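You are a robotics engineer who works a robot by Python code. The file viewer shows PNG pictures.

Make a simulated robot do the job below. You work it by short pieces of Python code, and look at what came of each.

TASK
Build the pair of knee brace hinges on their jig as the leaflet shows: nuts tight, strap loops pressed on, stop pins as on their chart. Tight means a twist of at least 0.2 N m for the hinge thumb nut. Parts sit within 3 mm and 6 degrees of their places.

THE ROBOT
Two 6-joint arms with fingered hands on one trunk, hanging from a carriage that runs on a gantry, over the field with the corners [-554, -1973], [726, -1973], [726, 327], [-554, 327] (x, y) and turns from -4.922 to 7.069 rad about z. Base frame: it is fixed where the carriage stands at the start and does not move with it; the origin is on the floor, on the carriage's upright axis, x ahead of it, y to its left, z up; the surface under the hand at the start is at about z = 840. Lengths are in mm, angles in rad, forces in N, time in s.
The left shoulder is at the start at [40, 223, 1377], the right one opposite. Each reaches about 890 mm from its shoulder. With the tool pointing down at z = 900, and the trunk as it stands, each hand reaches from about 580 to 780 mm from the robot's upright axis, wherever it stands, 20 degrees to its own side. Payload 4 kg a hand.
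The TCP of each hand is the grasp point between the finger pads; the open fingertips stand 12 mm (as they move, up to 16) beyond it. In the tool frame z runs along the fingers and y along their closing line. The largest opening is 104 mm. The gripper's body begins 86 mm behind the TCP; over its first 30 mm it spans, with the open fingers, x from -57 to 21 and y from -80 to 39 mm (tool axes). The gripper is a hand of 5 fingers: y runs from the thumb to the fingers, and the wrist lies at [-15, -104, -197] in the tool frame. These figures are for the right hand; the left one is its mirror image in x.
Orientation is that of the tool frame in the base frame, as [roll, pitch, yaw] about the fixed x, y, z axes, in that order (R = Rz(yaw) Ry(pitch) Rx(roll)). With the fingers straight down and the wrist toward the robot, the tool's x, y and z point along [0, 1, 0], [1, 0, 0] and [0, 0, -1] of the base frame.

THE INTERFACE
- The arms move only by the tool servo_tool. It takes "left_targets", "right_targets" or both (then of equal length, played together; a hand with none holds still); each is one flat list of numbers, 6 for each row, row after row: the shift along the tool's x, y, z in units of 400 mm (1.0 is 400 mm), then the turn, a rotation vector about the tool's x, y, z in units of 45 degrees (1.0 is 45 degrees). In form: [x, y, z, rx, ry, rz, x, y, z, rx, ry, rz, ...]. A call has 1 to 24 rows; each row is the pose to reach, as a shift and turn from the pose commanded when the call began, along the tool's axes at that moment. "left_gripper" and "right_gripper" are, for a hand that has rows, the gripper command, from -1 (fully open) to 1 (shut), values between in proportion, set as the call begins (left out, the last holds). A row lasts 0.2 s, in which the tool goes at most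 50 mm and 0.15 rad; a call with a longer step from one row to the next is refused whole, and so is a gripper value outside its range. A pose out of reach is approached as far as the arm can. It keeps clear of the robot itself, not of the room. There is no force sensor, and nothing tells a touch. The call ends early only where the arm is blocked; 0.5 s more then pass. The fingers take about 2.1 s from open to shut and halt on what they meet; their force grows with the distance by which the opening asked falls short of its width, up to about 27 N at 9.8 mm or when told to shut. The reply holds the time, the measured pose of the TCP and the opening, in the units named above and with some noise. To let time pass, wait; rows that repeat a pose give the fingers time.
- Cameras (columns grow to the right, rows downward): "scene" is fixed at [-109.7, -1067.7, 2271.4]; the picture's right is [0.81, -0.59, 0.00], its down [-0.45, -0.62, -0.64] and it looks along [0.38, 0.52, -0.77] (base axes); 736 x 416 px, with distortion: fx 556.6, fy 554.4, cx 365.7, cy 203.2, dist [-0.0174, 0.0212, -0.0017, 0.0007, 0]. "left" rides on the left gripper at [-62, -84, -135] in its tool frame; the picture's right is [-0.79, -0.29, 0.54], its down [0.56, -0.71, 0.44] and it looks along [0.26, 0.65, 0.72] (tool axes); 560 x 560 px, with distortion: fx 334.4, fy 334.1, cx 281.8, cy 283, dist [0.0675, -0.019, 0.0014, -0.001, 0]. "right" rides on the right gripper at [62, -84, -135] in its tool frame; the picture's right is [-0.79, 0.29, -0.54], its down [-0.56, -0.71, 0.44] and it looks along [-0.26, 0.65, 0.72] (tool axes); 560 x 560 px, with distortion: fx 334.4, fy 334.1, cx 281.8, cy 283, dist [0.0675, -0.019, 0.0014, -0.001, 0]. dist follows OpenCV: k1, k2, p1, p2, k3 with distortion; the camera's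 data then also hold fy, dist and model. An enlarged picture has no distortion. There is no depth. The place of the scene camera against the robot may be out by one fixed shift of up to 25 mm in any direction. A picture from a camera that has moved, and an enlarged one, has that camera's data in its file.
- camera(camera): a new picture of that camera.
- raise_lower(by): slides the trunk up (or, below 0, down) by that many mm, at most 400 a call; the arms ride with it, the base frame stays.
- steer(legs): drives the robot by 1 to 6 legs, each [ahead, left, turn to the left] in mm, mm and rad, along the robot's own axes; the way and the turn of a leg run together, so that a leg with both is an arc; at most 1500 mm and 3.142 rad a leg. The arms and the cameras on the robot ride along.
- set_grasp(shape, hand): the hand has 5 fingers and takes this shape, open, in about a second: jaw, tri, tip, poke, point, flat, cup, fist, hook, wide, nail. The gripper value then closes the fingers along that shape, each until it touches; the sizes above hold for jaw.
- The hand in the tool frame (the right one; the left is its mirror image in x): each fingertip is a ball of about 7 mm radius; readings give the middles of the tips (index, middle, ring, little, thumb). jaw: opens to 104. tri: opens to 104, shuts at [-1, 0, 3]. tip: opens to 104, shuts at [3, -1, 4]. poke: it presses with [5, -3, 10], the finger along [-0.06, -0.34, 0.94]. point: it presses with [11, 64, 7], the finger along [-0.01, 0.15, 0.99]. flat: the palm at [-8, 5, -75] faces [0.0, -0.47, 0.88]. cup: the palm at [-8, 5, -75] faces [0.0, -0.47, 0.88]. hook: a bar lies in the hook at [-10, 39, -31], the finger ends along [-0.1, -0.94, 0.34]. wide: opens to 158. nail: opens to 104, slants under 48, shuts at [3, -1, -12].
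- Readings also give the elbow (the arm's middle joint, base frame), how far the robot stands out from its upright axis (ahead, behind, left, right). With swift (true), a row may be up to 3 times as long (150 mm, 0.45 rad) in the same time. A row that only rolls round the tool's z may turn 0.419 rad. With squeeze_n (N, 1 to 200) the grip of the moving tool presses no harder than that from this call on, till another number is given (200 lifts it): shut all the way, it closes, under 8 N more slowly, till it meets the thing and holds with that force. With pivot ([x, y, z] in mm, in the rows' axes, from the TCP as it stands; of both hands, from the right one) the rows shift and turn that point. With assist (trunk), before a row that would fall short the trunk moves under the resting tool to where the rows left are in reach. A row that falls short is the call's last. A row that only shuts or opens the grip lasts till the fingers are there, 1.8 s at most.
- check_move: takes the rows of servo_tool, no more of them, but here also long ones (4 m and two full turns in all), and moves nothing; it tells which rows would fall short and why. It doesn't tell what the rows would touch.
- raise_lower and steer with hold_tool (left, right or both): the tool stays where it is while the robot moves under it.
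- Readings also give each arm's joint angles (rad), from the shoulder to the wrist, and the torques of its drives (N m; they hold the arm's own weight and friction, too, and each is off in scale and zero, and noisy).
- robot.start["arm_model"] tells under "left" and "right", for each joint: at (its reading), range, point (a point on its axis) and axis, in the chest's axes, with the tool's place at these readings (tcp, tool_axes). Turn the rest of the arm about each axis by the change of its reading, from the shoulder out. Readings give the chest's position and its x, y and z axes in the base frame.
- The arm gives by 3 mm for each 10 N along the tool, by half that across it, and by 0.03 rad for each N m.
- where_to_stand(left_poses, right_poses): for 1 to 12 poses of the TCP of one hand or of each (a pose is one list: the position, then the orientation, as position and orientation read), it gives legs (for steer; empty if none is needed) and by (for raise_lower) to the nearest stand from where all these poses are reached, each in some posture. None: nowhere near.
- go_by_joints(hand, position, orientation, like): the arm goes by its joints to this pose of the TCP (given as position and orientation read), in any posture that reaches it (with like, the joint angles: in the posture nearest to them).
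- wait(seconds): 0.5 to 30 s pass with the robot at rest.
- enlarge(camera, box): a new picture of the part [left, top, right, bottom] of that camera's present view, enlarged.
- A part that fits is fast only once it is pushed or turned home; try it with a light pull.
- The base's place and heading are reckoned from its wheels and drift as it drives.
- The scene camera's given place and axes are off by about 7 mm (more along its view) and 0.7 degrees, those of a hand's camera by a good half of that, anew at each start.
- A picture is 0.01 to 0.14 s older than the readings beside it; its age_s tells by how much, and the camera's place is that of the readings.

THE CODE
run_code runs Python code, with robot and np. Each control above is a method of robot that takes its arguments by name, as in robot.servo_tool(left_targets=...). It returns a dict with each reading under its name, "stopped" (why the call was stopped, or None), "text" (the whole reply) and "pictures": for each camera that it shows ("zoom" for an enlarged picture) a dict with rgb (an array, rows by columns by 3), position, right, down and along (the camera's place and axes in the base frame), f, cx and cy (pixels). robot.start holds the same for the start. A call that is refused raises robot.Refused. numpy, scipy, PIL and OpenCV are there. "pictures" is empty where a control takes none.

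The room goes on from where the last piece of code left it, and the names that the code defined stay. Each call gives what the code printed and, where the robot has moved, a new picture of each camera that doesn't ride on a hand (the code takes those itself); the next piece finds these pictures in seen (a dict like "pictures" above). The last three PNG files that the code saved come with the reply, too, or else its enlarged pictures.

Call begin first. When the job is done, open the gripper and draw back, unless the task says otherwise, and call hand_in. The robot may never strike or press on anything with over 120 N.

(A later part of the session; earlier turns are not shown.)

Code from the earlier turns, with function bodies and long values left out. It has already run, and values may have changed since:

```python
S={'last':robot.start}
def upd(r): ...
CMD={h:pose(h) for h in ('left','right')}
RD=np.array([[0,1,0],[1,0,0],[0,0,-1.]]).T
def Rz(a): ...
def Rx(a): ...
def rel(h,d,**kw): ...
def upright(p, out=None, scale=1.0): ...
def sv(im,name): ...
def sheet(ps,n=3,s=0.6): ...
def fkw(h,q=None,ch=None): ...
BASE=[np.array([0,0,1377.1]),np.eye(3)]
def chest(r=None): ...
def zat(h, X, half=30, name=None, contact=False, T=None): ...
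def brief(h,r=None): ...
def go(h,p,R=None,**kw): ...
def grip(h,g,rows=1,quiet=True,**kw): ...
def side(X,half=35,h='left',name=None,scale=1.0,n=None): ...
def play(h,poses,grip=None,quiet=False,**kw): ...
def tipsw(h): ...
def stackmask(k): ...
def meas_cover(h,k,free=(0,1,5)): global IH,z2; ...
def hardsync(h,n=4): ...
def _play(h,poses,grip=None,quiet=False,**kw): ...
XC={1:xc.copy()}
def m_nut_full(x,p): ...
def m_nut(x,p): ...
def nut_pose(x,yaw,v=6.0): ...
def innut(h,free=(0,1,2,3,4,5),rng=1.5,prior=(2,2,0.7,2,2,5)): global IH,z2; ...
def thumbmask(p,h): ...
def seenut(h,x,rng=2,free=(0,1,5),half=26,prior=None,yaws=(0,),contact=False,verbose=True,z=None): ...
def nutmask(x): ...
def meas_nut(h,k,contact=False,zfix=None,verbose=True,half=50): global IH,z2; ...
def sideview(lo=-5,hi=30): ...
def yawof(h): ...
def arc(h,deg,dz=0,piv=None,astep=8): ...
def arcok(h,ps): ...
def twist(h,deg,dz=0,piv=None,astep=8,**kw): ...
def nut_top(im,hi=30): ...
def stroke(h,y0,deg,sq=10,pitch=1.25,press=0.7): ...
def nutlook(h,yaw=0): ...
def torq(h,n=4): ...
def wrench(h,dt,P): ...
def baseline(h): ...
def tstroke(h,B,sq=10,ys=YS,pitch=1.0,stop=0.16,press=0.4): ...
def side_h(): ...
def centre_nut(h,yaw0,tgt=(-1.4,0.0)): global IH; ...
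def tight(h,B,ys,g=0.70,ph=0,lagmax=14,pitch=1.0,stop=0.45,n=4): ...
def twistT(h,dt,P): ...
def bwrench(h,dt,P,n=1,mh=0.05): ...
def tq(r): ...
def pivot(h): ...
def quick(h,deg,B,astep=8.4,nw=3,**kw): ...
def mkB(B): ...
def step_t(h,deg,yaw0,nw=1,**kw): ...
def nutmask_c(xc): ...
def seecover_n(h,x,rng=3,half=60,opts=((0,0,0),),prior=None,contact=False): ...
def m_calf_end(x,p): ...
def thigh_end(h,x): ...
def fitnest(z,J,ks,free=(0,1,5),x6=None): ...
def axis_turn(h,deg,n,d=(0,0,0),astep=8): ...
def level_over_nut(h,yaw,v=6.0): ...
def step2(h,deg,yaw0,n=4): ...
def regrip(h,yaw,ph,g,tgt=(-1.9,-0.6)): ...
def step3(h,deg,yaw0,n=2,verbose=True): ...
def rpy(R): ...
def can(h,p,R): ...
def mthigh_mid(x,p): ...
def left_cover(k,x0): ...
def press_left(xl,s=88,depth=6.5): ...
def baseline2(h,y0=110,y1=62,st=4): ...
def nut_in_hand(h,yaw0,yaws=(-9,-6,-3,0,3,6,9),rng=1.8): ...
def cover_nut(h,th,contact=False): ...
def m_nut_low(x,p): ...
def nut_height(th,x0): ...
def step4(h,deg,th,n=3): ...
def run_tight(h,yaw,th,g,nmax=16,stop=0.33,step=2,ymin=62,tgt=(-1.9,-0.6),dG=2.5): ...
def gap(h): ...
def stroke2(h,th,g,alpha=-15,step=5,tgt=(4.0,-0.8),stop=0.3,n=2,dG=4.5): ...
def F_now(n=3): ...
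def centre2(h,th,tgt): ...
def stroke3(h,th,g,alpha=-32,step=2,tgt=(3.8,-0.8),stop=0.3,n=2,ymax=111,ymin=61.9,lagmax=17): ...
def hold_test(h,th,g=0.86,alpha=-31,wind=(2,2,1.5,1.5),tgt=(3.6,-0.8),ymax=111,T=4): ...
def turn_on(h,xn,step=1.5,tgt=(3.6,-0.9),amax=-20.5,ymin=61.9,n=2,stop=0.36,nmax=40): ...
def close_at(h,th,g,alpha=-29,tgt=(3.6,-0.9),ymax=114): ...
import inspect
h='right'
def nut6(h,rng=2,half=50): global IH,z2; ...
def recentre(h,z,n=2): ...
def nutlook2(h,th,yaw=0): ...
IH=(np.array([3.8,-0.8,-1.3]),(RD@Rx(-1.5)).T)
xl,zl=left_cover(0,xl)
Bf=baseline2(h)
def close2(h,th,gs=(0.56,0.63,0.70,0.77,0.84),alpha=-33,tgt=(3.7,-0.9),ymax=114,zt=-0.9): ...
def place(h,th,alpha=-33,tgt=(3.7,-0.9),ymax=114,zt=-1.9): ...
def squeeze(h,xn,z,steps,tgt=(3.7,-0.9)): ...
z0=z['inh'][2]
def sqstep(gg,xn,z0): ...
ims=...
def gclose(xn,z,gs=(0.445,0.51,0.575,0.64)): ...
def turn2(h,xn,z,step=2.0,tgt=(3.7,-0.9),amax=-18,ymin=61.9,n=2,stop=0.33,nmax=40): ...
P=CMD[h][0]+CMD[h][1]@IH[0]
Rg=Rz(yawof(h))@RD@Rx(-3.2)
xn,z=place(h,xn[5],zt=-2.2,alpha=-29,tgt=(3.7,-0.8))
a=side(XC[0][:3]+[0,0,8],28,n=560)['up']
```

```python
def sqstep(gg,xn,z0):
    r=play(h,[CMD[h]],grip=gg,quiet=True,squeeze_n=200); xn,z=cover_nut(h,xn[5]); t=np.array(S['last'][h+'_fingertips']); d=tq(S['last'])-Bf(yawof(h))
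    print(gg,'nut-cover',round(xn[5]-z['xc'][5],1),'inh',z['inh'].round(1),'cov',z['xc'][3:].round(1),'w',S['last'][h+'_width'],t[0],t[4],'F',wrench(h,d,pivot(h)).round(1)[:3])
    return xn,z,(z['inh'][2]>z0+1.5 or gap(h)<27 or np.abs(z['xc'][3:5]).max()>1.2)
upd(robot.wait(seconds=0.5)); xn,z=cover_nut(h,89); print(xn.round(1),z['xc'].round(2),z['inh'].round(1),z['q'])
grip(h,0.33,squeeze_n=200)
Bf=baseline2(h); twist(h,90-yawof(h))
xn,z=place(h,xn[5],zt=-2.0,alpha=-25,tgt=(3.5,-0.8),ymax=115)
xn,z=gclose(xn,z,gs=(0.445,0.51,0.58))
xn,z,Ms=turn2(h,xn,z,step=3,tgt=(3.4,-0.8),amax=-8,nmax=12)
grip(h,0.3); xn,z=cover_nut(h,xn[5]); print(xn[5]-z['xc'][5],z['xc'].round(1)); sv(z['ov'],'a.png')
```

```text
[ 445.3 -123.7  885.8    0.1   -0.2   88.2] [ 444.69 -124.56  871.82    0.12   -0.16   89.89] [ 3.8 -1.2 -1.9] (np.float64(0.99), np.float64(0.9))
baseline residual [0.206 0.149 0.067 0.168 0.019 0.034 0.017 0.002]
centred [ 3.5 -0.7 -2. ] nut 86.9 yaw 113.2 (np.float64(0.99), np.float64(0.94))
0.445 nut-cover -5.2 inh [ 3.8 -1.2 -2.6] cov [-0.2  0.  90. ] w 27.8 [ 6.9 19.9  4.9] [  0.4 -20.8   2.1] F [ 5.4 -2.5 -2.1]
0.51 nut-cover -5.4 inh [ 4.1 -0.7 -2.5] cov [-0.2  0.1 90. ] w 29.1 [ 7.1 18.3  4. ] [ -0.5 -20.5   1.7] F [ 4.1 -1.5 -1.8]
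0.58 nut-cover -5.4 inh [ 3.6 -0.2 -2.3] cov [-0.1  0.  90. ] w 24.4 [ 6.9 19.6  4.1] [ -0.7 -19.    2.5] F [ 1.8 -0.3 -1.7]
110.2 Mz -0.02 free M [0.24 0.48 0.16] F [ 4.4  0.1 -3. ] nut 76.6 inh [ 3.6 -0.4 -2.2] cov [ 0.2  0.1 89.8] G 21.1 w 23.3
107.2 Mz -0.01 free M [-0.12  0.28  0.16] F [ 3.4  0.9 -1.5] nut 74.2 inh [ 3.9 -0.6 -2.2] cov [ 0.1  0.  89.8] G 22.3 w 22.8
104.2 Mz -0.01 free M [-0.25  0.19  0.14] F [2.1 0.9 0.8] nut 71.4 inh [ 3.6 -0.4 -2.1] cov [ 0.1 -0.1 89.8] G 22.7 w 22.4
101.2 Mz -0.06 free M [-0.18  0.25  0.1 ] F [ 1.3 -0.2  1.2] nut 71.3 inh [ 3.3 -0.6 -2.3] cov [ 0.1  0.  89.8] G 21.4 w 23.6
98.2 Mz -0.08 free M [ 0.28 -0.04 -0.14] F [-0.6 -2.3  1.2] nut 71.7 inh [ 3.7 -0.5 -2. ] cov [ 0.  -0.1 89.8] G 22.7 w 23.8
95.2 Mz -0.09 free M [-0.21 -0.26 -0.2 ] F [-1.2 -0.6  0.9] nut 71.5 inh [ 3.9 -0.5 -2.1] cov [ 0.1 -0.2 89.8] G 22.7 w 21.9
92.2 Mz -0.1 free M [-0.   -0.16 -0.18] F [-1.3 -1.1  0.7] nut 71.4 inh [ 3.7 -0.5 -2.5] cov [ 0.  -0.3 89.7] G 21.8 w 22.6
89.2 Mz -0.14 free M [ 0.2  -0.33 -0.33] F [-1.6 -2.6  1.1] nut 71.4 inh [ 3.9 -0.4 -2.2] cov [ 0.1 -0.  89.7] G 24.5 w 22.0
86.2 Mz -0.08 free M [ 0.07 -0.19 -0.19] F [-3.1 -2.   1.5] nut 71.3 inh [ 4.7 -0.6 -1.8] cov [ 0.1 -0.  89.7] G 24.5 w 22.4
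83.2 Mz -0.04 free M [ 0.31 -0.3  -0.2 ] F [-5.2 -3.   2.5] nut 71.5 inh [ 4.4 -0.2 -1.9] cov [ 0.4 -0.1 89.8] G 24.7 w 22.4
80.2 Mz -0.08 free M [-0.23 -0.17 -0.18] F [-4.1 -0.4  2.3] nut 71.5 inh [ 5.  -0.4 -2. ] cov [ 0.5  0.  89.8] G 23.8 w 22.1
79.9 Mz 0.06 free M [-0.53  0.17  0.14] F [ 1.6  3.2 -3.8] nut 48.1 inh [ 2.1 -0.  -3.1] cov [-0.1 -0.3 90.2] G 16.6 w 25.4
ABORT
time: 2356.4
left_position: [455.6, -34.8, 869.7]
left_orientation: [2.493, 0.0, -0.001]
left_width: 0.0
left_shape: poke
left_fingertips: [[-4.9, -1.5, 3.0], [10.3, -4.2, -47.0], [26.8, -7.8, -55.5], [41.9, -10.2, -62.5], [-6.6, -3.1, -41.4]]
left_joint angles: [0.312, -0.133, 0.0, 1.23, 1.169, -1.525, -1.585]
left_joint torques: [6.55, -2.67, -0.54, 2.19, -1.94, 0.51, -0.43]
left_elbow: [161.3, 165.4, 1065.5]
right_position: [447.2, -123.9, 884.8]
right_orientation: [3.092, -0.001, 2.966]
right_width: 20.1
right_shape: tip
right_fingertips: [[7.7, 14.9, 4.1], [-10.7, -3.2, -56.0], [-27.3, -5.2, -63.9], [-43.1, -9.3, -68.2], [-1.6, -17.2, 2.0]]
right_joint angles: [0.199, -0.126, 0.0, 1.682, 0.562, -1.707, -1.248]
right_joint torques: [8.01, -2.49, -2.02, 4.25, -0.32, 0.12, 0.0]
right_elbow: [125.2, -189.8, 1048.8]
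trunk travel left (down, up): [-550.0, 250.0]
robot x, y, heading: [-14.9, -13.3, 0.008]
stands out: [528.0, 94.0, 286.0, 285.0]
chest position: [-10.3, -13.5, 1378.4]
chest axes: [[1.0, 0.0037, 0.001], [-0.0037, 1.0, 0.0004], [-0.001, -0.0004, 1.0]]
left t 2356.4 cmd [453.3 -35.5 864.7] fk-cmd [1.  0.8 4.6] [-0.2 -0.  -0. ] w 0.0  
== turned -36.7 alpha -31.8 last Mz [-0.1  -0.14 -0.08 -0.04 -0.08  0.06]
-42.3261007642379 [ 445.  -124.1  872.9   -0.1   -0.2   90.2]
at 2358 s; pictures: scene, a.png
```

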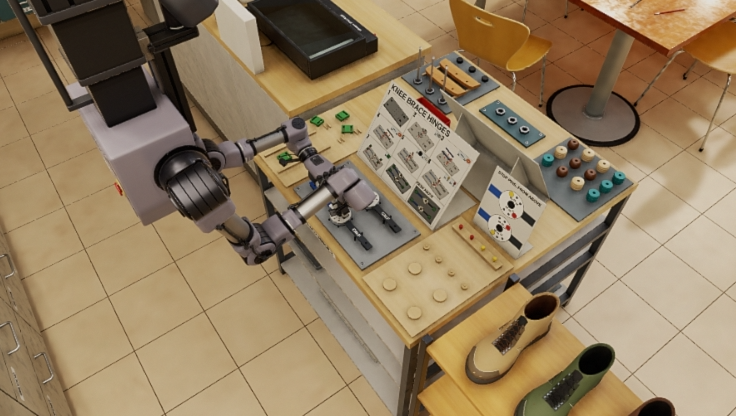

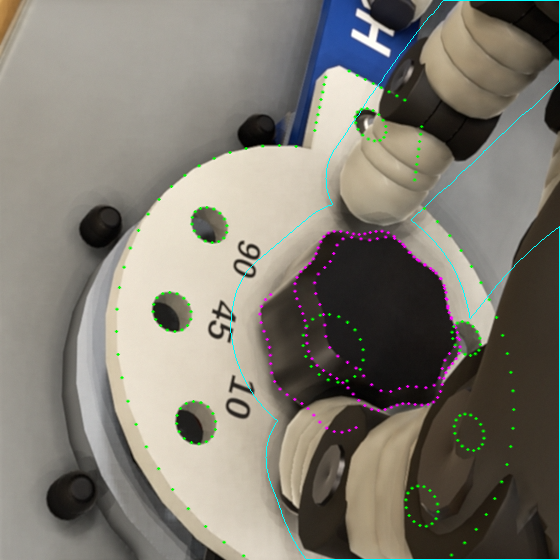

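```python
def turn2(h,xn,z,step=2.0,tgt=(3.7,-0.9),amax=-18,ymin=61.9,n=2,stop=0.33,nmax=40,fast=4):
    Ms=[]; t0=xn[5]-z['xc'][5]; stall=0; z0=z['inh'][2]
    for i in range(nmax):
        al=(xn[5]-yawof(h)+45)%45-45
        st=fast if al<amax-7 else step
        if yawof(h)-st<ymin: print('range end'); break
        d=-st if al<amax-step*0.6 else -0.3
        stall=stall+1 if d>-1 else 0
        xn,z,m=step4(h,d,xn[5],n); Ms.append(m)
        if gap(h)<26.5 or abs(z['inh'][0]-tgt[0])>2.2 or np.abs(z['xc'][3:5]).max()>1.3 or z['inh'][2]>z0+1.8: print('ABORT'); break
        if np.mean(Ms[-3:])<-stop or stall>=2: print('done'); break
        e=z['inh'][0]-tgt[0]
        if abs(e)>0.6: dd=CMD[h][1]@[0.5*e,0,0]; dd[2]=0; rel(h,dd,quiet=True)
    print('== turned',round(xn[5]-z['xc'][5]-t0,1),'alpha',round((xn[5]-yawof(h)+45)%45-45,1),'last Mz',np.round(Ms[-6:],2)); return xn,z,Ms
def gclose(xn,z,gs=(0.445,0.51,0.575,0.64)):
    z0=z['inh'][2]
    for gg in gs:
        xn,z,bad=sqstep(gg,xn,z0); upd(robot.wait(seconds=0.5))
        if bad: grip(h,0.3); raise RuntimeError('bad')
    return xn,z
xn,z=place(h,xn[5]+45,zt=-2.0,alpha=-33,tgt=(3.5,-0.8),ymax=115)
xn,z=gclose(xn,z,gs=(0.46,0.58,0.66))
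xn,z,Ms=turn2(h,xn,z,step=2,tgt=(3.5,-0.8),amax=-19)
grip(h,0.3); xn,z=cover_nut(h,xn[5]); print(xn[5]-z['xc'][5],z['xc'].round(1)); sv(z['ov'],'a.png')
```

```text
centred [ 3.5 -0.9 -2.1] nut 92.9 yaw 80.9 (np.float64(1.0), np.float64(0.92))
0.46 nut-cover 2.6 inh [ 3.5 -0.  -2. ] cov [ 0.1 -0.2 90.2] w 29.7 [ 6.9 19.9  3. ] [  0.1 -24.5   2.7] F [ 0.4 -1.1 -3.9]
0.58 nut-cover 4.9 inh [ 1.8 -0.7 -2.9] cov [ 0.  -0.2 90.3] w 22.0 [ 7.4 15.4  3.1] [ -1.3 -16.2   1.9] F [ 2.3  0.6 -2.5]
0.66 nut-cover 2.8 inh [ 2.8 -0.7 -2.4] cov [-0.1 -0.2 90.2] w 20.1 [ 6.7 14.7  3.9] [  0.  -15.4   1.4] F [ 2.5  0.9 -2.4]
76.9 Mz 0.0 free M [-0.04 -0.07 -0.04] F [ 1.1  0.6 -2.2] nut 88.2 inh [ 2.4 -1.  -2.2] cov [ 0.  -0.1 89.9] G 17.6 w 19.3
72.9 Mz -0.01 free M [-0.07  0.04  0.  ] F [ 2.7  0.8 -3.4] nut 84.7 inh [ 3.3 -0.9 -2.5] cov [-0.  -0.2 90. ] G 18.4 w 19.0
68.9 Mz -0.03 free M [ 0.07 -0.17 -0.11] F [ 1.5 -0.5 -2.6] nut 80.7 inh [ 3.6 -0.9 -2.8] cov [ 0.1 -0.  90.3] G 16.5 w 19.5
64.9 Mz -0.01 free M [ 0.01 -0.1  -0.06] F [ 2.  -0.4 -1.9] nut 76.9 inh [ 3.4 -0.8 -2.5] cov [-0.1 -0.1 90.3] G 20.6 w 19.7
range end
== turned -16.2 alpha -33.0 last Mz [ 0.   -0.01 -0.03 -0.01]
-14.133225378189948 [ 444.3 -123.8  872.7   -0.1   -0.3   90.3]
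at 2387 s; pictures: scene, a.png
```

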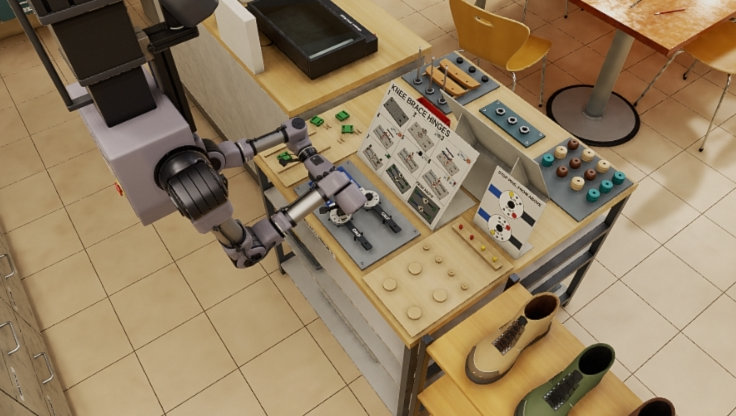

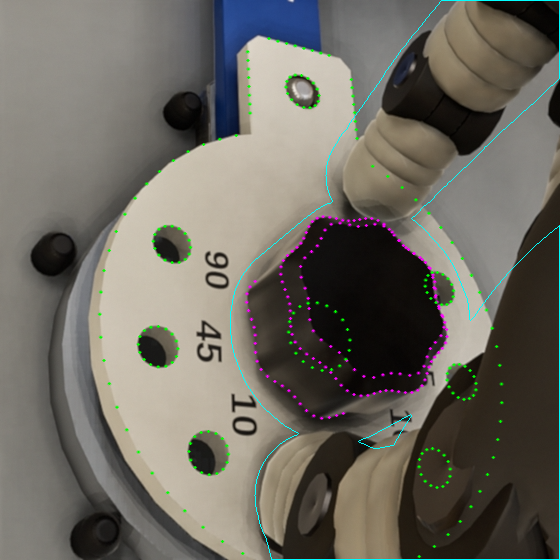

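```python
xn,z=place(h,xn[5],zt=-2.0,alpha=-34,tgt=(3.5,-0.8),ymax=115)
xn,z=gclose(xn,z,gs=(0.46,0.58,0.66))
xn,z,Ms=turn2(h,xn,z,step=2,tgt=(3.5,-0.8),amax=-19)
grip(h,0.3); xn,z=cover_nut(h,xn[5]); print(xn[5]-z['xc'][5],z['xc'].round(1)); sv(z['ov'],'a.png')
```

```text
centred [ 3.3 -0.7 -2. ] nut 75.8 yaw 110.1 (np.float64(0.98), np.float64(0.9))
0.46 nut-cover -11.9 inh [3.5 0.4 0.5] cov [ 0.   0.1 90.1] w 26.2 [ 7.  15.   2.9] [ -1.2 -14.9   1.1] F [ 3.1  0.1 -8.3]
Traceback (most recent call last):
  File "code291", line 2, in <module>
    xn,z=gclose(xn,z,gs=(0.46,0.58,0.66))
         ~~~~~~^^^^^^^^^^^^^^^^^^^^^^^^^^
  File "code290", line 19, in gclose
    if bad: grip(h,0.3); raise RuntimeError('bad')
                         ^^^^^^^^^^^^^^^^^^^^^^^^^
RuntimeError: bad
at 2405 s; pictures: scene, 4830_zoom.png, 4833_zoom.png, 4835_zoom.png
```

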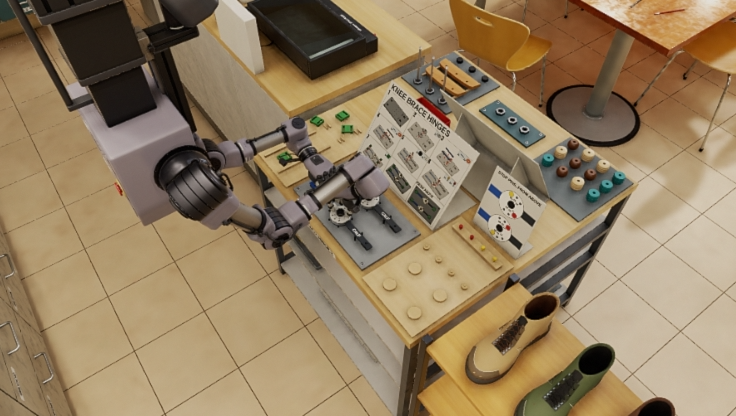

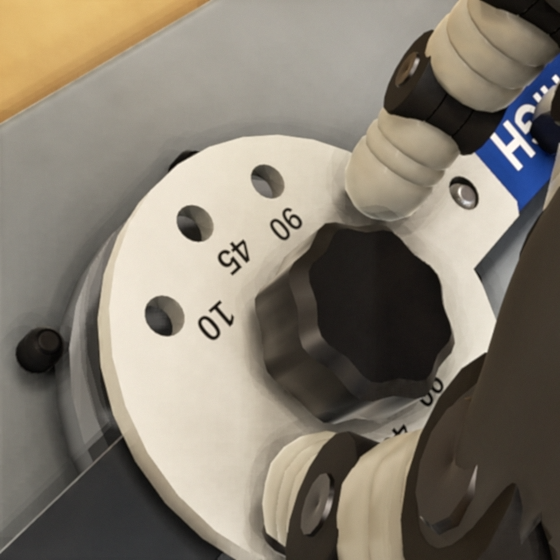

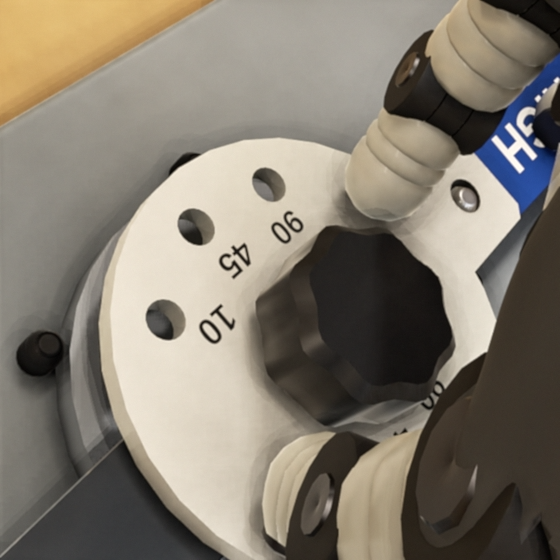

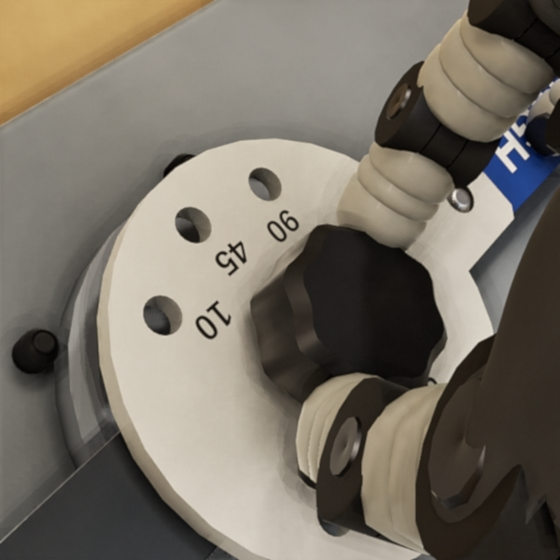

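```python
upd(robot.wait(seconds=0.5)); xn,z=cover_nut(h,78); print(xn.round(1),z['xc'].round(2),z['inh'].round(1),z['q'])
def fullstroke(xn,gs=(0.52,0.68),alpha=-34,pre=2.0,amax=-19,stop=0.33,ymax=115):
    xn,z=place(h,xn[5],zt=-1.8,alpha=alpha,tgt=(3.5,-0.8),ymax=ymax)
    rel(h,[0,0,-pre],quiet=True); upd(robot.wait(seconds=0.5)); xn,z=cover_nut(h,xn[5])
    print('down',z['inh'].round(1),'F',wrench(h,torq(h,2)-Bf(yawof(h)),pivot(h)).round(1)[:3],z['xc'][3:].round(1))
    try:
        xn,z=gclose(xn,z,gs=gs)
        xn,z,Ms=turn2(h,xn,z,step=2,tgt=(3.5,-0.8),amax=amax,stop=stop)
    finally:
        grip(h,0.33); rel(h,[0,0,pre],quiet=True); upd(robot.wait(seconds=0.5))
    xn,z=cover_nut(h,xn[5]); print('open: nut-cover',round(xn[5]-z['xc'][5],1),z['xc'].round(1)); sv(z['ov'],'a.png')
    return xn,z,Ms
grip(h,0.37)
xn,z,Ms=fullstroke(xn)
```

```text
[ 444.8 -122.6  887.    -0.    -0.2   77.9] [ 444.78 -123.31  873.03   -0.03   -0.2    90.19] [ 3.1 -0.6 -2.1] (np.float64(0.98), np.float64(0.88))
centred [ 3.8 -0.8 -2. ] nut 77.7 yaw 111.9 (np.float64(0.98), np.float64(0.88))
down [ 5.  -0.4 -2.6] F [ 1.9  0.2 -6.4] [ 0.2 -0.  90.7]
0.52 nut-cover -9.8 inh [ 2.5 -1.7 -4. ] cov [ 0.4 -0.  90.2] w 24.0 [ 7.  16.2  3.2] [ -0.5 -16.4   0.7] F [ 3.3  1.1 -2.4]
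0.68 nut-cover -8.9 inh [ 2.5 -1.  -3.5] cov [ 0.4  0.1 90.3] w 24.0 [ 6.8 12.8  3.5] [ -0.7 -14.5   0.6] F [ 3.7  1.6 -1.4]
107.9 Mz -0.03 free M [ 0.08 -0.1  -0.1 ] F [ 2.1  1.5 -3.1] nut 76.3 inh [ 2.6 -0.7 -2.9] cov [ 0.5  0.1 90.3] G 15.7 w 18.5
103.9 Mz -0.03 free M [-0.2   0.03  0.02] F [ 2.8  2.  -3.3] nut 72.4 inh [ 2.4 -0.6 -2.2] cov [ 0.9  0.1 90.4] G 14.4 w 19.7
99.9 Mz -0.08 free M [-0.11 -0.33 -0.23] F [ 2.5  2.8 -5.7] nut 67.8 inh [ 3.   0.1 -2.4] cov [ 0.1 -0.3 90.1] G 19.6 w 18.5
95.9 Mz -0.01 free M [-0.23  0.04  0.04] F [ 3.2  1.7 -2.7] nut 63.8 inh [ 3.3 -0.3 -2.5] cov [ 0.2 -0.3 90.1] G 17.8 w 19.2
91.9 Mz -0.1 free M [ 0.04 -0.02 -0.12] F [ 5.7  2.2 -6.7] nut 60.6 inh [ 2.3 -0.1 -2.6] cov [-0.1 -0.1 90. ] G 19.1 w 21.0
87.9 Mz -0.07 free M [ 0.06  0.1  -0.02] F [ 6.4  1.4 -5.8] nut 55.4 inh [ 3.3 -0.2 -2.7] cov [ 0.  -0.3 90.1] G 14.1 w 19.4
83.9 Mz -0.03 free M [ 0.03 -0.01 -0.04] F [ 5.8  1.4 -6. ] nut 51.3 inh [ 3.8 -0.8 -3. ] cov [-0.2 -0.3 90. ] G 12.6 w 19.2
79.9 Mz -0.09 free M [ 0.37 -0.05 -0.11] F [ 5.3  0.2 -6.3] nut 47.3 inh [ 3.7 -0.5 -2.7] cov [-0.1 -0.2 90.3] G 15.4 w 19.1
75.9 Mz -0.05 free M [ 0.01 -0.05 -0.07] F [ 7.1  1.8 -7. ] nut 44.2 inh [ 3.5 -1.4 -3.3] cov [-0.3  0.1 90.2] G 19.5 w 19.4
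71.9 Mz -0.05 free M [ 0.13 -0.16 -0.12] F [ 5.5  0.4 -6. ] nut 40.7 inh [ 3.5 -1.  -2.7] cov [ 0.  -0.3 90.1] G 19.5 w 18.3
67.9 Mz -0.05 free M [0.11 0.24 0.09] F [ 8.2  0.5 -7.3] nut 37.2 inh [ 3.3 -1.4 -2.2] cov [-0.1  0.1 90. ] G 17.6 w 19.2
63.9 Mz -0.07 free M [0.32 0.11 0.05] F [ 8.5 -1.  -8.6] nut 32.4 inh [ 3.4 -1.5 -3.2] cov [-0.5 -0.1 89.5] G 15.4 w 20.6
range end
== turned -48.2 alpha -31.6 last Mz [-0.03 -0.09 -0.05 -0.05 -0.05 -0.07]
open: nut-cover -57.5 [ 444.1 -123.6  873.5   -0.    -0.1   89.8]
at 2458 s; pictures: scene, a.png
```

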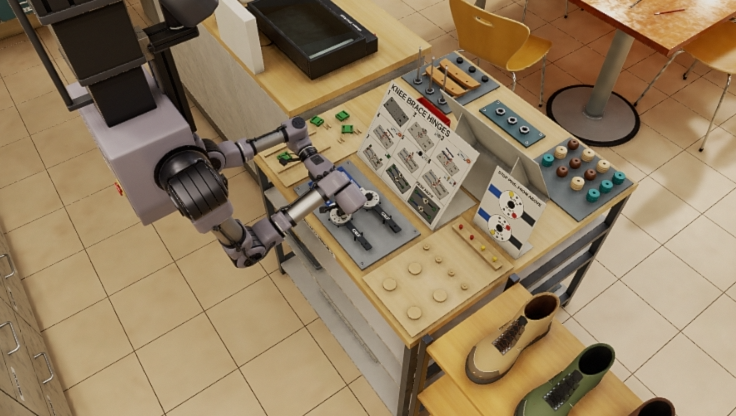

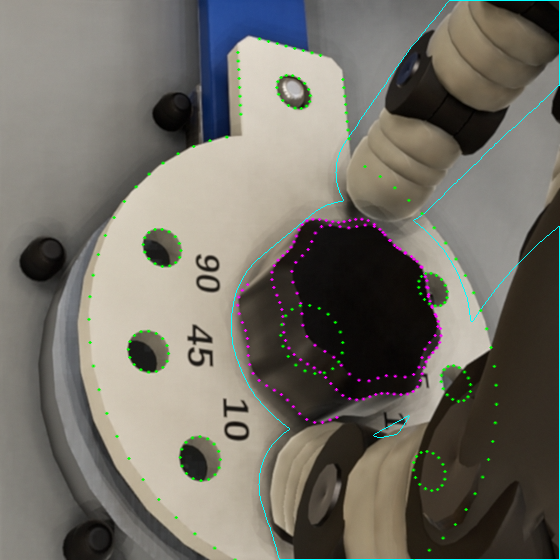

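```python
TOT=71.4-32.3
grip(h,0.37); t0=xn[5]
xn,z,Ms=fullstroke(xn,pre=1.6); TOT+=t0-xn[5]; print('TOT',TOT)
```

```text
centred [ 4.  -0.3 -2.2] nut 32.2 yaw 111.3 (np.float64(0.99), np.float64(0.91))
down [ 3.2 -1.2 -2. ] F [ 1.8 -0.7  0.2] [-0.2 -0.1 89.8]
0.52 nut-cover -57.0 inh [5.2 0.5 4.1] cov [ 0.1 -0.1 89.8] w 25.0 [ 6.9 11.   1.2] [ -0.3 -13.6   0.5] F [  3.8   1.3 -14.2]
Traceback (most recent call last):
  File "code293", line 3, in <module>
    xn,z,Ms=fullstroke(xn,pre=1.6); TOT+=t0-xn[5]; print('TOT',TOT)
            ~~~~~~~~~~^^^^^^^^^^^^
  File "code292", line 7, in fullstroke
    xn,z=gclose(xn,z,gs=gs)
         ~~~~~~^^^^^^^^^^^^
  File "code290", line 19, in gclose
    if bad: grip(h,0.3); raise RuntimeError('bad')
                         ^^^^^^^^^^^^^^^^^^^^^^^^^
RuntimeError: bad
at 2490 s; pictures: scene, 4938_zoom.png, 4943_zoom.png, 4947_zoom.png
```

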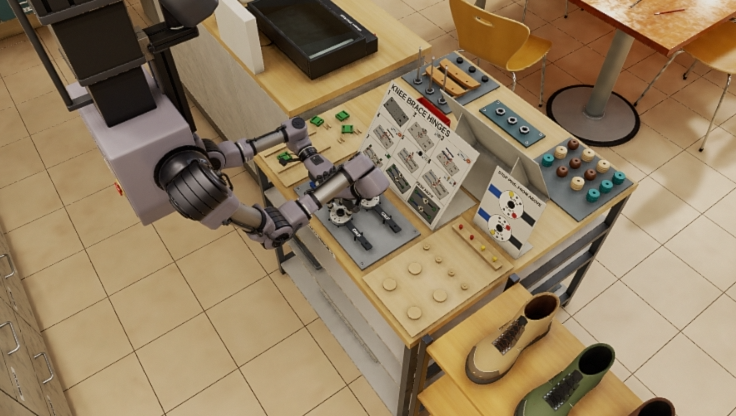

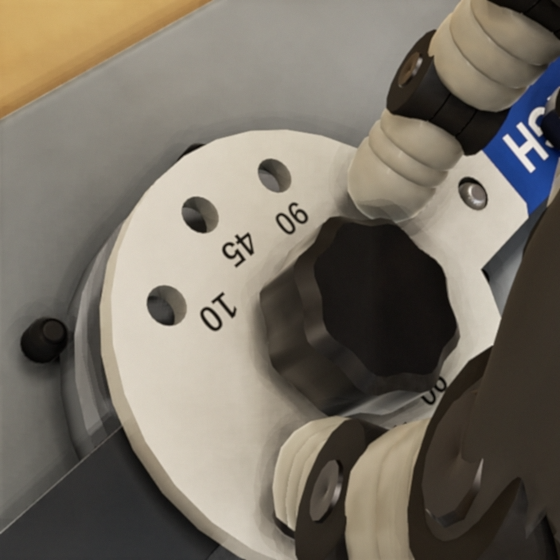

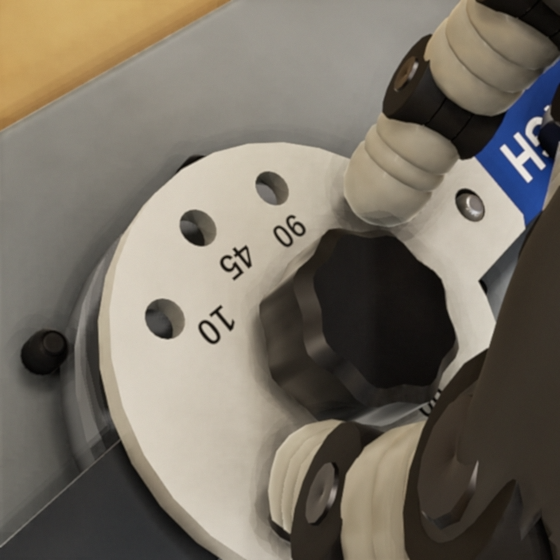

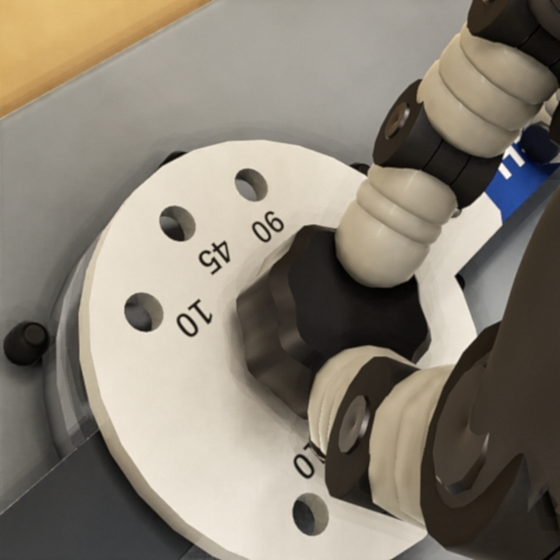

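```python
upd(robot.wait(seconds=0.5)); xn,z=cover_nut(h,32.5); print(xn.round(1),z['xc'].round(2),z['inh'].round(1),z['q'])
def Fz(n=2): return wrench(h,torq(h,n)-Bf(yawof(h)),pivot(h))[2]
def fullstroke(xn,gs=(0.445,0.51,0.575,0.64,0.705),alpha=-34,pre=2.4,amax=-19,stop=0.33,ymax=115):
    xn,z=place(h,xn[5],zt=-1.6,alpha=alpha,tgt=(3.5,-0.8),ymax=ymax); f0=Fz(3); zc=CMD[h][0][2]
    rel(h,[0,0,-pre],quiet=True,step=1.2)
    for i in range(3):
        f=Fz(3)
        if f<-6 and f-f0<-3.5: break
        rel(h,[0,0,-0.8],quiet=True)
    xn,z=cover_nut(h,xn[5]); print('down',round(zc-CMD[h][0][2],1),z['inh'].round(1),'F',round(f0,1),round(f,1),z['xc'][3:].round(1))
    try:
        xn,z=gclose(xn,z,gs=gs)
        xn,z,Ms=turn2(h,xn,z,step=2,tgt=(3.5,-0.8),amax=amax,stop=stop)
    finally:
        grip(h,0.37); rel(h,[0,0,zc-CMD[h][0][2]+0.5],quiet=True); upd(robot.wait(seconds=0.5))
    xn,z=cover_nut(h,xn[5]); print('open: nut-cover',round(xn[5]-z['xc'][5],1),z['xc'].round(1)); sv(z['ov'],'a.png')
    return xn,z,Ms
grip(h,0.37); t0=32.3
xn,z,Ms=fullstroke(xn); TOT+=t0-xn[5]; print('TOT',TOT)
```

```text
[ 445.2 -122.8  887.5   -0.    -0.1   32.2] [ 445.09 -123.97  873.47   -0.02   -0.13   90.13] [ 2.5 -1.6 -1.2] (np.float64(0.98), np.float64(0.9))
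centred [ 3.4 -0.7 -1.5] nut 32.7 yaw 111.2 (np.float64(0.98), np.float64(0.87))
down 4.0 [ 4.9  0.1 -2.3] F 0.6 -6.7 [ 0.4 -0.4 90. ]
0.445 nut-cover -57.1 inh [ 4.2 -0.7 -3.2] cov [ 0.1 -0.3 89.9] w 30.8 [ 7.1 18.7  4.3] [  0.3 -21.1   1.9] F [ 1.4 -0.6 -6.1]
0.51 nut-cover -57.0 inh [ 4.  -0.8 -3.6] cov [ 0.5 -0.1 89.8] w 28.1 [ 6.8 18.4  3.7] [ -0.1 -18.8   2.6] F [ 1.4  0.6 -4.7]
0.575 nut-cover -56.7 inh [ 4.1 -0.  -2.8] cov [ 0.4 -0.2 89.7] w 23.1 [ 6.9 18.7  4.8] [  1.1 -20.    2.6] F [ 3.6  0.2 -4.9]
0.64 nut-cover -55.2 inh [ 2.7 -0.3 -2.7] cov [ 0.7 -0.1 90.2] w 19.2 [ 6.7 17.2  3.6] [ -1.6 -15.6   1.9] F [ 4.8  1.4 -5.7]
0.705 nut-cover -55.7 inh [ 2.6 -0.5 -2.9] cov [ 0.6 -0.2 90.3] w 22.5 [ 7.4 18.2  3.7] [ -1.3 -17.    1.6] F [ 5.4  0.9 -5.9]
107.2 Mz -0.06 free M [ 0.07  0.07 -0.04] F [ 4.   1.9 -5.5] nut 31.2 inh [ 2.3 -0.3 -2.5] cov [ 0.5  0.1 90.3] G 14.7 w 19.1
103.2 Mz -0.05 free M [0.01 0.12 0.01] F [ 3.1  0.8 -3.2] nut 25.6 inh [ 2.9 -0.5 -2.5] cov [ 0.3  0.1 90. ] G 16.9 w 16.4
99.2 Mz -0.08 free M [-0.16 -0.12 -0.12] F [ 3.2  1.5 -4.3] nut 21.5 inh [ 3.  -0.3 -2.6] cov [ 0.4 -0.1 90.2] G 14.8 w 16.9
95.2 Mz -0.08 free M [-0.12  0.08 -0.02] F [ 3.8  1.2 -4.3] nut 17.7 inh [ 2.6 -0.4 -2.6] cov [ 0.2  0.  90.1] G 13.8 w 16.0
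91.2 Mz -0.08 free M [-0.01 -0.08 -0.13] F [ 3.2  0.3 -4.1] nut 13.7 inh [ 2.6  0.5 -2.2] cov [ 0.1  0.1 90. ] G 19.6 w 15.9
87.2 Mz -0.02 free M [-0.06 -0.   -0.02] F [ 4.8  0.7 -2.9] nut 9.5 inh [ 3.4  0.1 -3.1] cov [ 0.   0.  90.1] G 17.7 w 17.5
83.2 Mz -0.04 free M [ 0.07 -0.06 -0.07] F [ 5.2 -0.7 -3.6] nut 4.2 inh [ 3.9 -0.3 -2.8] cov [-0.1 -0.2 90.1] G 17.2 w 17.1
79.2 Mz -0.09 free M [ 0.29 -0.1  -0.13] F [ 5.  -0.8 -4.8] nut 4.2 inh [ 3.  -0.2 -3.7] cov [-0.3 -0.1 89.9] G 13.5 w 17.2
75.2 Mz -0.08 free M [ 0.36 -0.12 -0.12] F [ 5.4 -1.4 -5.2] nut -0.7 inh [ 3.2 -0.1 -2.9] cov [-0.2 -0.2 89.5] G 14.9 w 17.9
71.2 Mz -0.05 free M [ 0.27 -0.08 -0.07] F [ 5.3 -1.4 -6.6] nut -5.3 inh [ 4.3 -1.2 -2.1] cov [-0.1 -0.1 89.6] G 19.0 w 15.3
67.2 Mz -0.04 free M [ 0.27 -0.2  -0.11] F [ 3.8 -1.3 -3.9] nut -8.6 inh [ 5.3 -1.2 -2.3] cov [-0.1 -0.1 89.6] G 20.1 w 15.7
63.2 Mz -0.14 free M [ 0.1   0.16 -0.04] F [ 10.2  -1.5 -10.8] nut -8.9 inh [ 2.3 -0.6 -2.6] cov [-0.2 -0.1 89.4] G 19.3 w 17.0
range end
== turned -42.6 alpha -27.1 last Mz [-0.04 -0.09 -0.08 -0.05 -0.04 -0.14]
open: nut-cover -102.2 [ 443.7 -123.9  873.9   -0.1   -0.1   90. ]
TOT 83.64886548171066
at 2555 s; pictures: scene, a.png
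```

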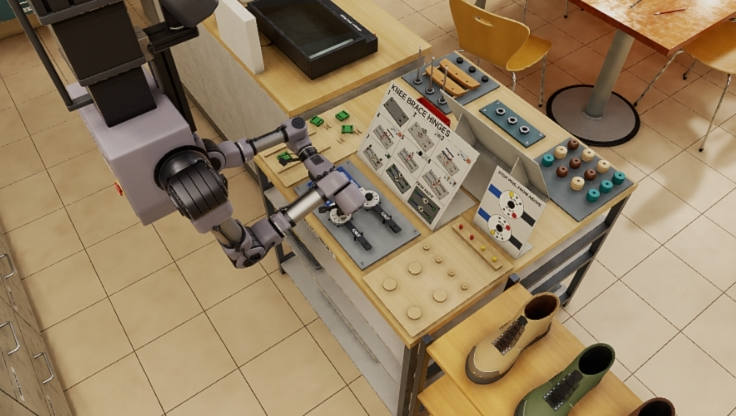

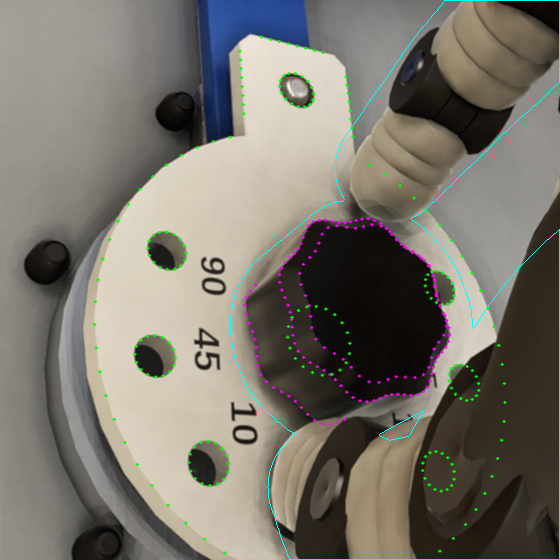

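```python
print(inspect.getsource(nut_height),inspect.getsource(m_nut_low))
grip(h,0.1); twist(h,64-yawof(h))
zl=zat('left',XC[0][:3]+[0,0,6],22,contact=True)
sv(upright(zl,out=900,scale=1.6),'a.png')
```

```text
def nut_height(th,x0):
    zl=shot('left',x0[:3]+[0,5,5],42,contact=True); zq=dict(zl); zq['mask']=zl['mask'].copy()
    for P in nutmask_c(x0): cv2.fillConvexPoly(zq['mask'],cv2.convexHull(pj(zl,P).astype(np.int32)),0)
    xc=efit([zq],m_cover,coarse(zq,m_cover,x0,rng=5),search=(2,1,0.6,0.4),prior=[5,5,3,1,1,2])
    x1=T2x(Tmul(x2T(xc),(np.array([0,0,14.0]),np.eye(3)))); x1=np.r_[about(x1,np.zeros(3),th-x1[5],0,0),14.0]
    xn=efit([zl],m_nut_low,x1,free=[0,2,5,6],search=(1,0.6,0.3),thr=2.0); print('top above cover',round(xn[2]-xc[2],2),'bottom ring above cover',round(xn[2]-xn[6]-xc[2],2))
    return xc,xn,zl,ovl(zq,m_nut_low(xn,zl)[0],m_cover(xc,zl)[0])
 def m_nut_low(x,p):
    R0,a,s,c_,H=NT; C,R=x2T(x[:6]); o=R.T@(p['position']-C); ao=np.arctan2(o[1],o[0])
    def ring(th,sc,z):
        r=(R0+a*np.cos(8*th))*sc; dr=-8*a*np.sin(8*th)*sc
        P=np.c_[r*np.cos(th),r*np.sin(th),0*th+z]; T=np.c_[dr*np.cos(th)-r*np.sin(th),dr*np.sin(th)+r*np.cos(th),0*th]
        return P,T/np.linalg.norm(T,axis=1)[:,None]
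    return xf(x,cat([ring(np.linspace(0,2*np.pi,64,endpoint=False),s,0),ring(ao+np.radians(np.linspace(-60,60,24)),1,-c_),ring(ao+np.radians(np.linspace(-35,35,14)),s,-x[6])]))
at 2559 s; pictures: scene, a.png
```

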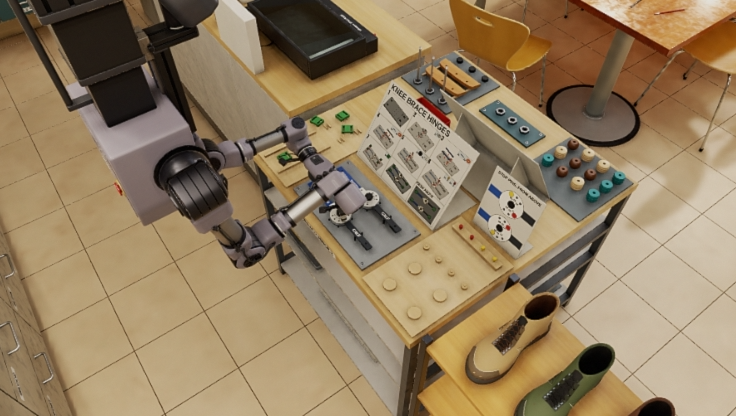

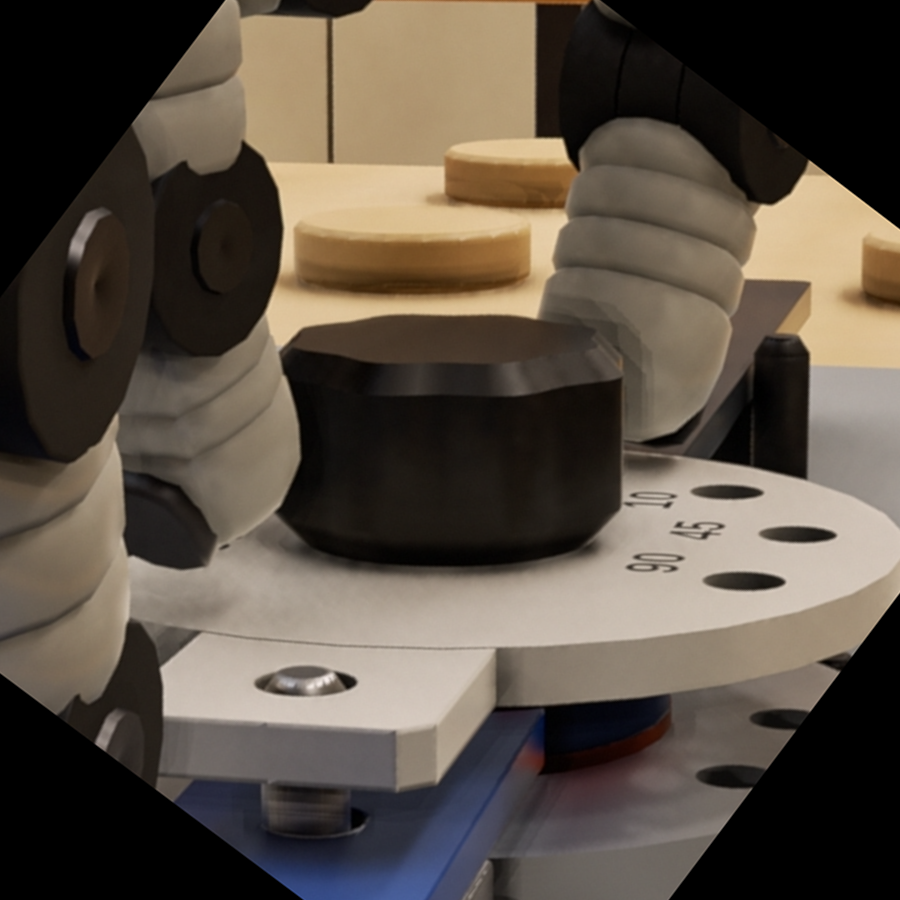

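```python
xc_,xn_,zl,ov=nut_height(xn[5],xl.copy()); sv(ov,'b.png')
grip(h,0.37)
xn,z=place(h,xn[5],zt=-1.3,alpha=-33,tgt=(3.6,-0.8),ymax=115)
xn,z=gclose(xn,z,gs=(0.435,0.50,0.565))
for i in range(5):
    xn,z,m=step4(h,-2.5,xn[5],2)
    if (xn[5]-yawof(h)+45)%45-45>-20 or z['inh'][2]>0.3: break
grip(h,0.37); xn,z=cover_nut(h,xn[5]); print('open: nut-cover',round(xn[5]-z['xc'][5],1),z['xc'].round(1))
```

```text
fit [ 444.13 -123.75  873.08    0.16    0.62   90.01] n 120 good 0.97 med 0.046
fit [ 444.74 -123.6   887.89    0.16    0.62  -12.51   14.84] n 102 good 0.91 med 0.085
top above cover 14.8 bottom ring above cover -0.04
centred [ 3.5 -0.9 -1.2] nut -11.1 yaw 110.8 (np.float64(0.98), np.float64(0.89))
0.435 nut-cover -100.5 inh [ 3.5 -0.8 -1.2] cov [ 0.  -0.  89.4] w 30.0 [ 6.7 21.1  3.8] [ -0.2 -21.8   3.4] F [1.4 0.1 4.3]
0.5 nut-cover -100.2 inh [ 3.7 -1.  -1.1] cov [ 0.   0.1 89.4] w 24.4 [ 7.2 19.3  4.3] [  0.5 -20.7   2.7] F [ 2.7 -1.   2.4]
0.565 nut-cover -100.6 inh [ 3.6 -0.7  0.4] cov [ 0.2 -0.1 89. ] w 25.2 [ 6.9 16.6  4.5] [ -0.4 -18.5   2.6] F [ 7.2 -0.2 -1.8]
Traceback (most recent call last):
  File "code296", line 4, in <module>
    xn,z=gclose(xn,z,gs=(0.435,0.50,0.565))
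         ~~~~~~^^^^^^^^^^^^^^^^^^^^^^^^^^^^
  File "code290", line 19, in gclose
    if bad: grip(h,0.3); raise RuntimeError('bad')
                         ^^^^^^^^^^^^^^^^^^^^^^^^^
RuntimeError: bad
at 2580 s; pictures: scene, b.png
```

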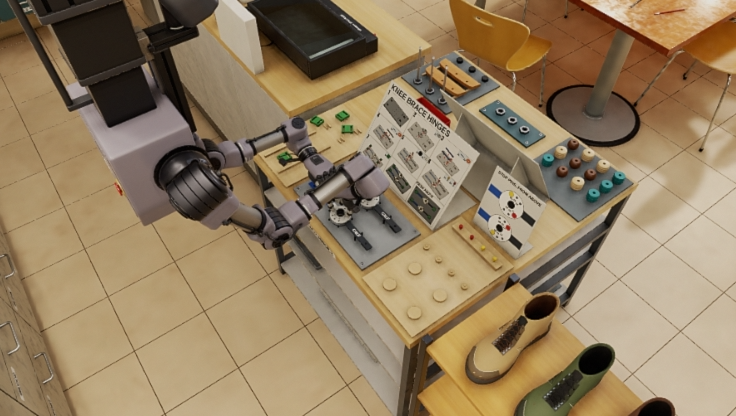

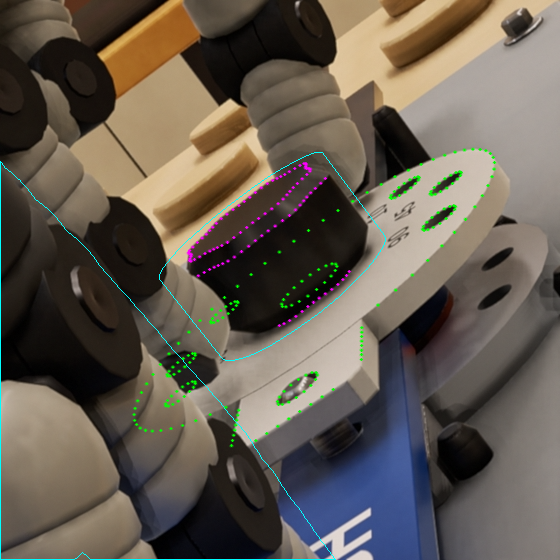

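```python
grip(h,0.37); t0=-12.2; xn,z=cover_nut(h,xn[5]); print(xn[5],z['xc'].round(1))
xn,z,Ms=fullstroke(xn,gs=(0.445,0.52,0.62,0.72),pre=3.2); TOT+=t0-xn[5]; print('TOT',TOT)
```

```text
-11.26688647967822 [ 443.9 -123.7  872.6    0.     0.    89.3]
centred [ 3.8 -0.7 -1.4] nut -10.5 yaw 112.7 (np.float64(0.99), np.float64(0.89))
down 4.8 [ 4.7  0.5 -3.1] F 2.6 -7.2 [ 0.4  0.  89.3]
0.445 nut-cover -100.4 inh [ 4.6  0.6 -2.6] cov [ 0.3 -0.  89.3] w 31.7 [ 6.1 20.5  3.3] [  0.8 -22.2   2.9] F [ 1.7  0.3 -4.9]
0.52 nut-cover -99.1 inh [ 2.8  0.1 -3.2] cov [ 0.3  0.1 89. ] w 23.9 [ 6.9 17.9  3.5] [ -1.  -16.3   1.6] F [ 6.   0.1 -8.5]
0.62 nut-cover -99.0 inh [ 2.7  0.4 -3. ] cov [ 0.1  0.1 89.1] w 24.2 [ 7.4 18.6  4.2] [ -1.1 -17.4   2.1] F [ 6.3  1.1 -8.4]
0.72 nut-cover -94.8 inh [ 1.4 -0.2 -4.2] cov [ 0.8  0.2 89.3] w 18.7 [ 7.  14.1  2.7] [ -2.3 -13.4   1.6] F [ 5.3  0.9 -5.1]
108.7 Mz -0.02 free M [ 0.07  0.   -0.04] F [ 2.8  1.6 -3.8] nut -11.0 inh [ 1.8  0.3 -3.1] cov [ 0.1 -0.2 89.3] G 12.9 w 17.5
104.7 Mz -0.02 free M [-0.08 -0.02 -0.02] F [ 3.8  2.7 -5.1] nut -13.9 inh [ 1.5  0.1 -3.6] cov [ 0.2  0.2 89.7] G 15.6 w 18.4
100.7 Mz -0.11 free M [-0.1  -0.14 -0.17] F [ 4.4  2.1 -4.8] nut -19.6 inh [ 2.6  0.7 -2.7] cov [-0.1  0.  89.9] G 16.5 w 17.1
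96.7 Mz -0.1 free M [-0.23  0.09 -0.02] F [ 8.3  3.2 -8. ] nut -23.9 inh [ 2.5  0.8 -3.6] cov [ 0.2  0.1 89.9] G 13.1 w 18.6
92.7 Mz -0.17 free M [ 0.43  0.09 -0.16] F [ 10.7   1.8 -11.5] nut -27.1 inh [ 2.8  1.2 -2.8] cov [-0.1 -0.1 90. ] G 18.5 w 18.8
88.7 Mz -0.2 free M [ 0.09 -0.17 -0.29] F [ 8.8  2.3 -8.7] nut -31.8 inh [ 3.5  1.1 -2.7] cov [ 0.  -0.  89.8] G 18.6 w 18.3
84.7 Mz -0.23 free M [ 0.11 -0.31 -0.4 ] F [ 11.2   1.8 -10. ] nut -32.3 inh [ 1.9  1.5 -3.3] cov [-0.3 -0.2 89.7] G 15.6 w 18.0
80.7 Mz -0.09 free M [ 0.07  0.12 -0.02] F [12.5 -0.1 -7.3] nut -35.1 inh [ 1.9 -0.3 -5.3] cov [-0.3  0.6 90. ] G 10.3 w 18.9
ABORT
== turned -30.3 alpha -25.8 last Mz [-0.11 -0.1  -0.17 -0.2  -0.23 -0.09]
open: nut-cover -125.3 [ 444.1 -123.5  872.9    0.2    0.1   90.4]
TOT 106.35214620961044
at 2640 s; pictures: scene, a.png
```

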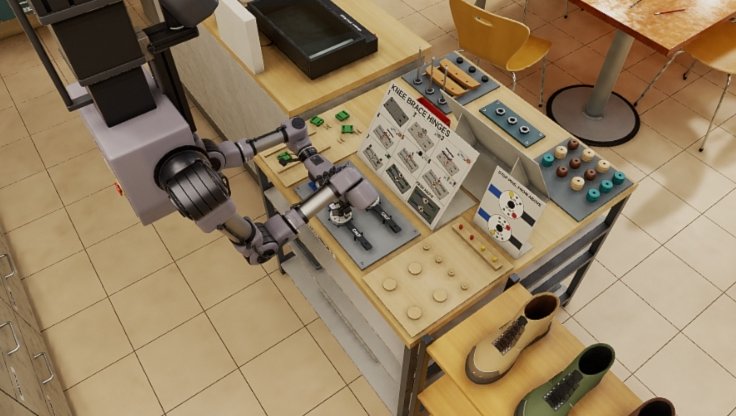

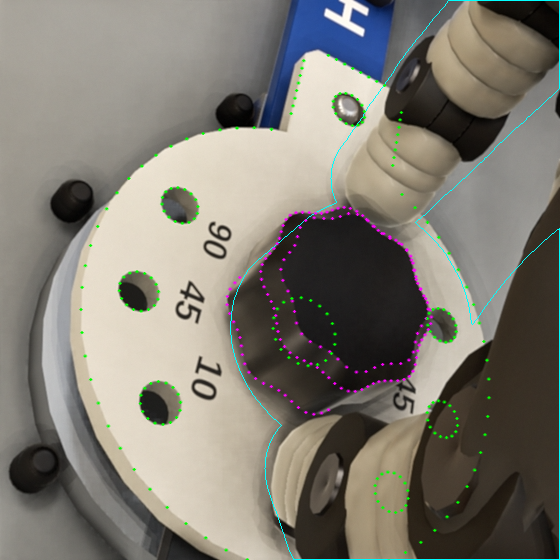

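```python
grip(h,0.37); t0=xn[5]
xn,z=place(h,xn[5],zt=-1.6,alpha=-29,tgt=(3.6,-0.8),ymax=115); f0=Fz(3); zc=CMD[h][0][2]
rel(h,[0,0,-2.4],quiet=True,step=1.2)
for i in range(3):
    f=Fz(3)
    if f-f0<-3.5: break
    rel(h,[0,0,-0.8],quiet=True)
xn,z=cover_nut(h,xn[5]); print('down',round(zc-CMD[h][0][2],1),z['inh'].round(1),'F',round(f0,1),round(f,1),z['xc'][3:].round(1))
def watch(n=4):
    global xn,z
    o=[]
    for i in range(n):
        upd(robot.wait(seconds=0.5)); xn,z=cover_nut(h,xn[5]); o.append([gap(h)-15.5,xn[5]-z['xc'][5],z['inh'][0],z['inh'][2]])
    o=np.array(o); print('   G',o[:,0].round(1),'nut',o[:,1].round(1),'x',o[:,2].round(1),'z',o[:,3].round(1)); return o
for gg in (0.43,0.495,0.56):
    xn,z,bad=sqstep(gg,xn,-1.8); o=watch()
    if bad or o[:,1].std()>0.6: print('unquiet'); grip(h,0.37); break
```

```text
centred [ 3.5 -0.7 -1.4] nut -34.6 yaw 84.1 (np.float64(0.99), np.float64(0.89))
down 2.4 [ 4.8  0.  -2.1] F 3.6 -2.6 [ 0.1 -0.3 90.3]
0.43 nut-cover -124.7 inh [ 4.3 -1.2 -3.1] cov [ 0.1 -0.1 90.4] w 27.8 [ 6.9 18.8  4.2] [ -0.1 -19.7   3. ] F [-0.3  0.6  1.5]
   G [27.1 27.1 27.1 27.1] nut [-124.8 -125.  -124.9 -125. ] x [4.3 4.2 4.2 3.9] z [-1.9 -2.1 -2.  -2. ]
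0.495 nut-cover -124.9 inh [ 4.1 -0.3 -2.3] cov [ 0.1 -0.3 89.9] w 27.3 [ 6.6 19.5  4.4] [ -0.2 -20.4   2.9] F [-0.6 -0.2 -1.1]
   G [26.2 26.2 26.2 27.1] nut [-124.9 -124.9 -125.  -125.1] x [3.9 3.9 4.  4.3] z [-2.1 -2.2 -2.3 -2.3]
0.56 nut-cover -125.6 inh [ 2.1 -0.3 -3.2] cov [ 0.1 -0.1 89.8] w 21.8 [ 6.9 14.5  4.4] [ -2.5 -15.5   1.9] F [ 3.2 -1.2 -1.4]
   G [16.4 20.6 20.6 20.6] nut [-127.1 -127.7 -128.  -128.3] x [2.2 3.5 3.2 3.5] z [-2.2 -2.9 -3.1 -3.2]
at 2678 s; pictures: scene, 5229_zoom.png, 5231_zoom.png, 5233_zoom.png
```

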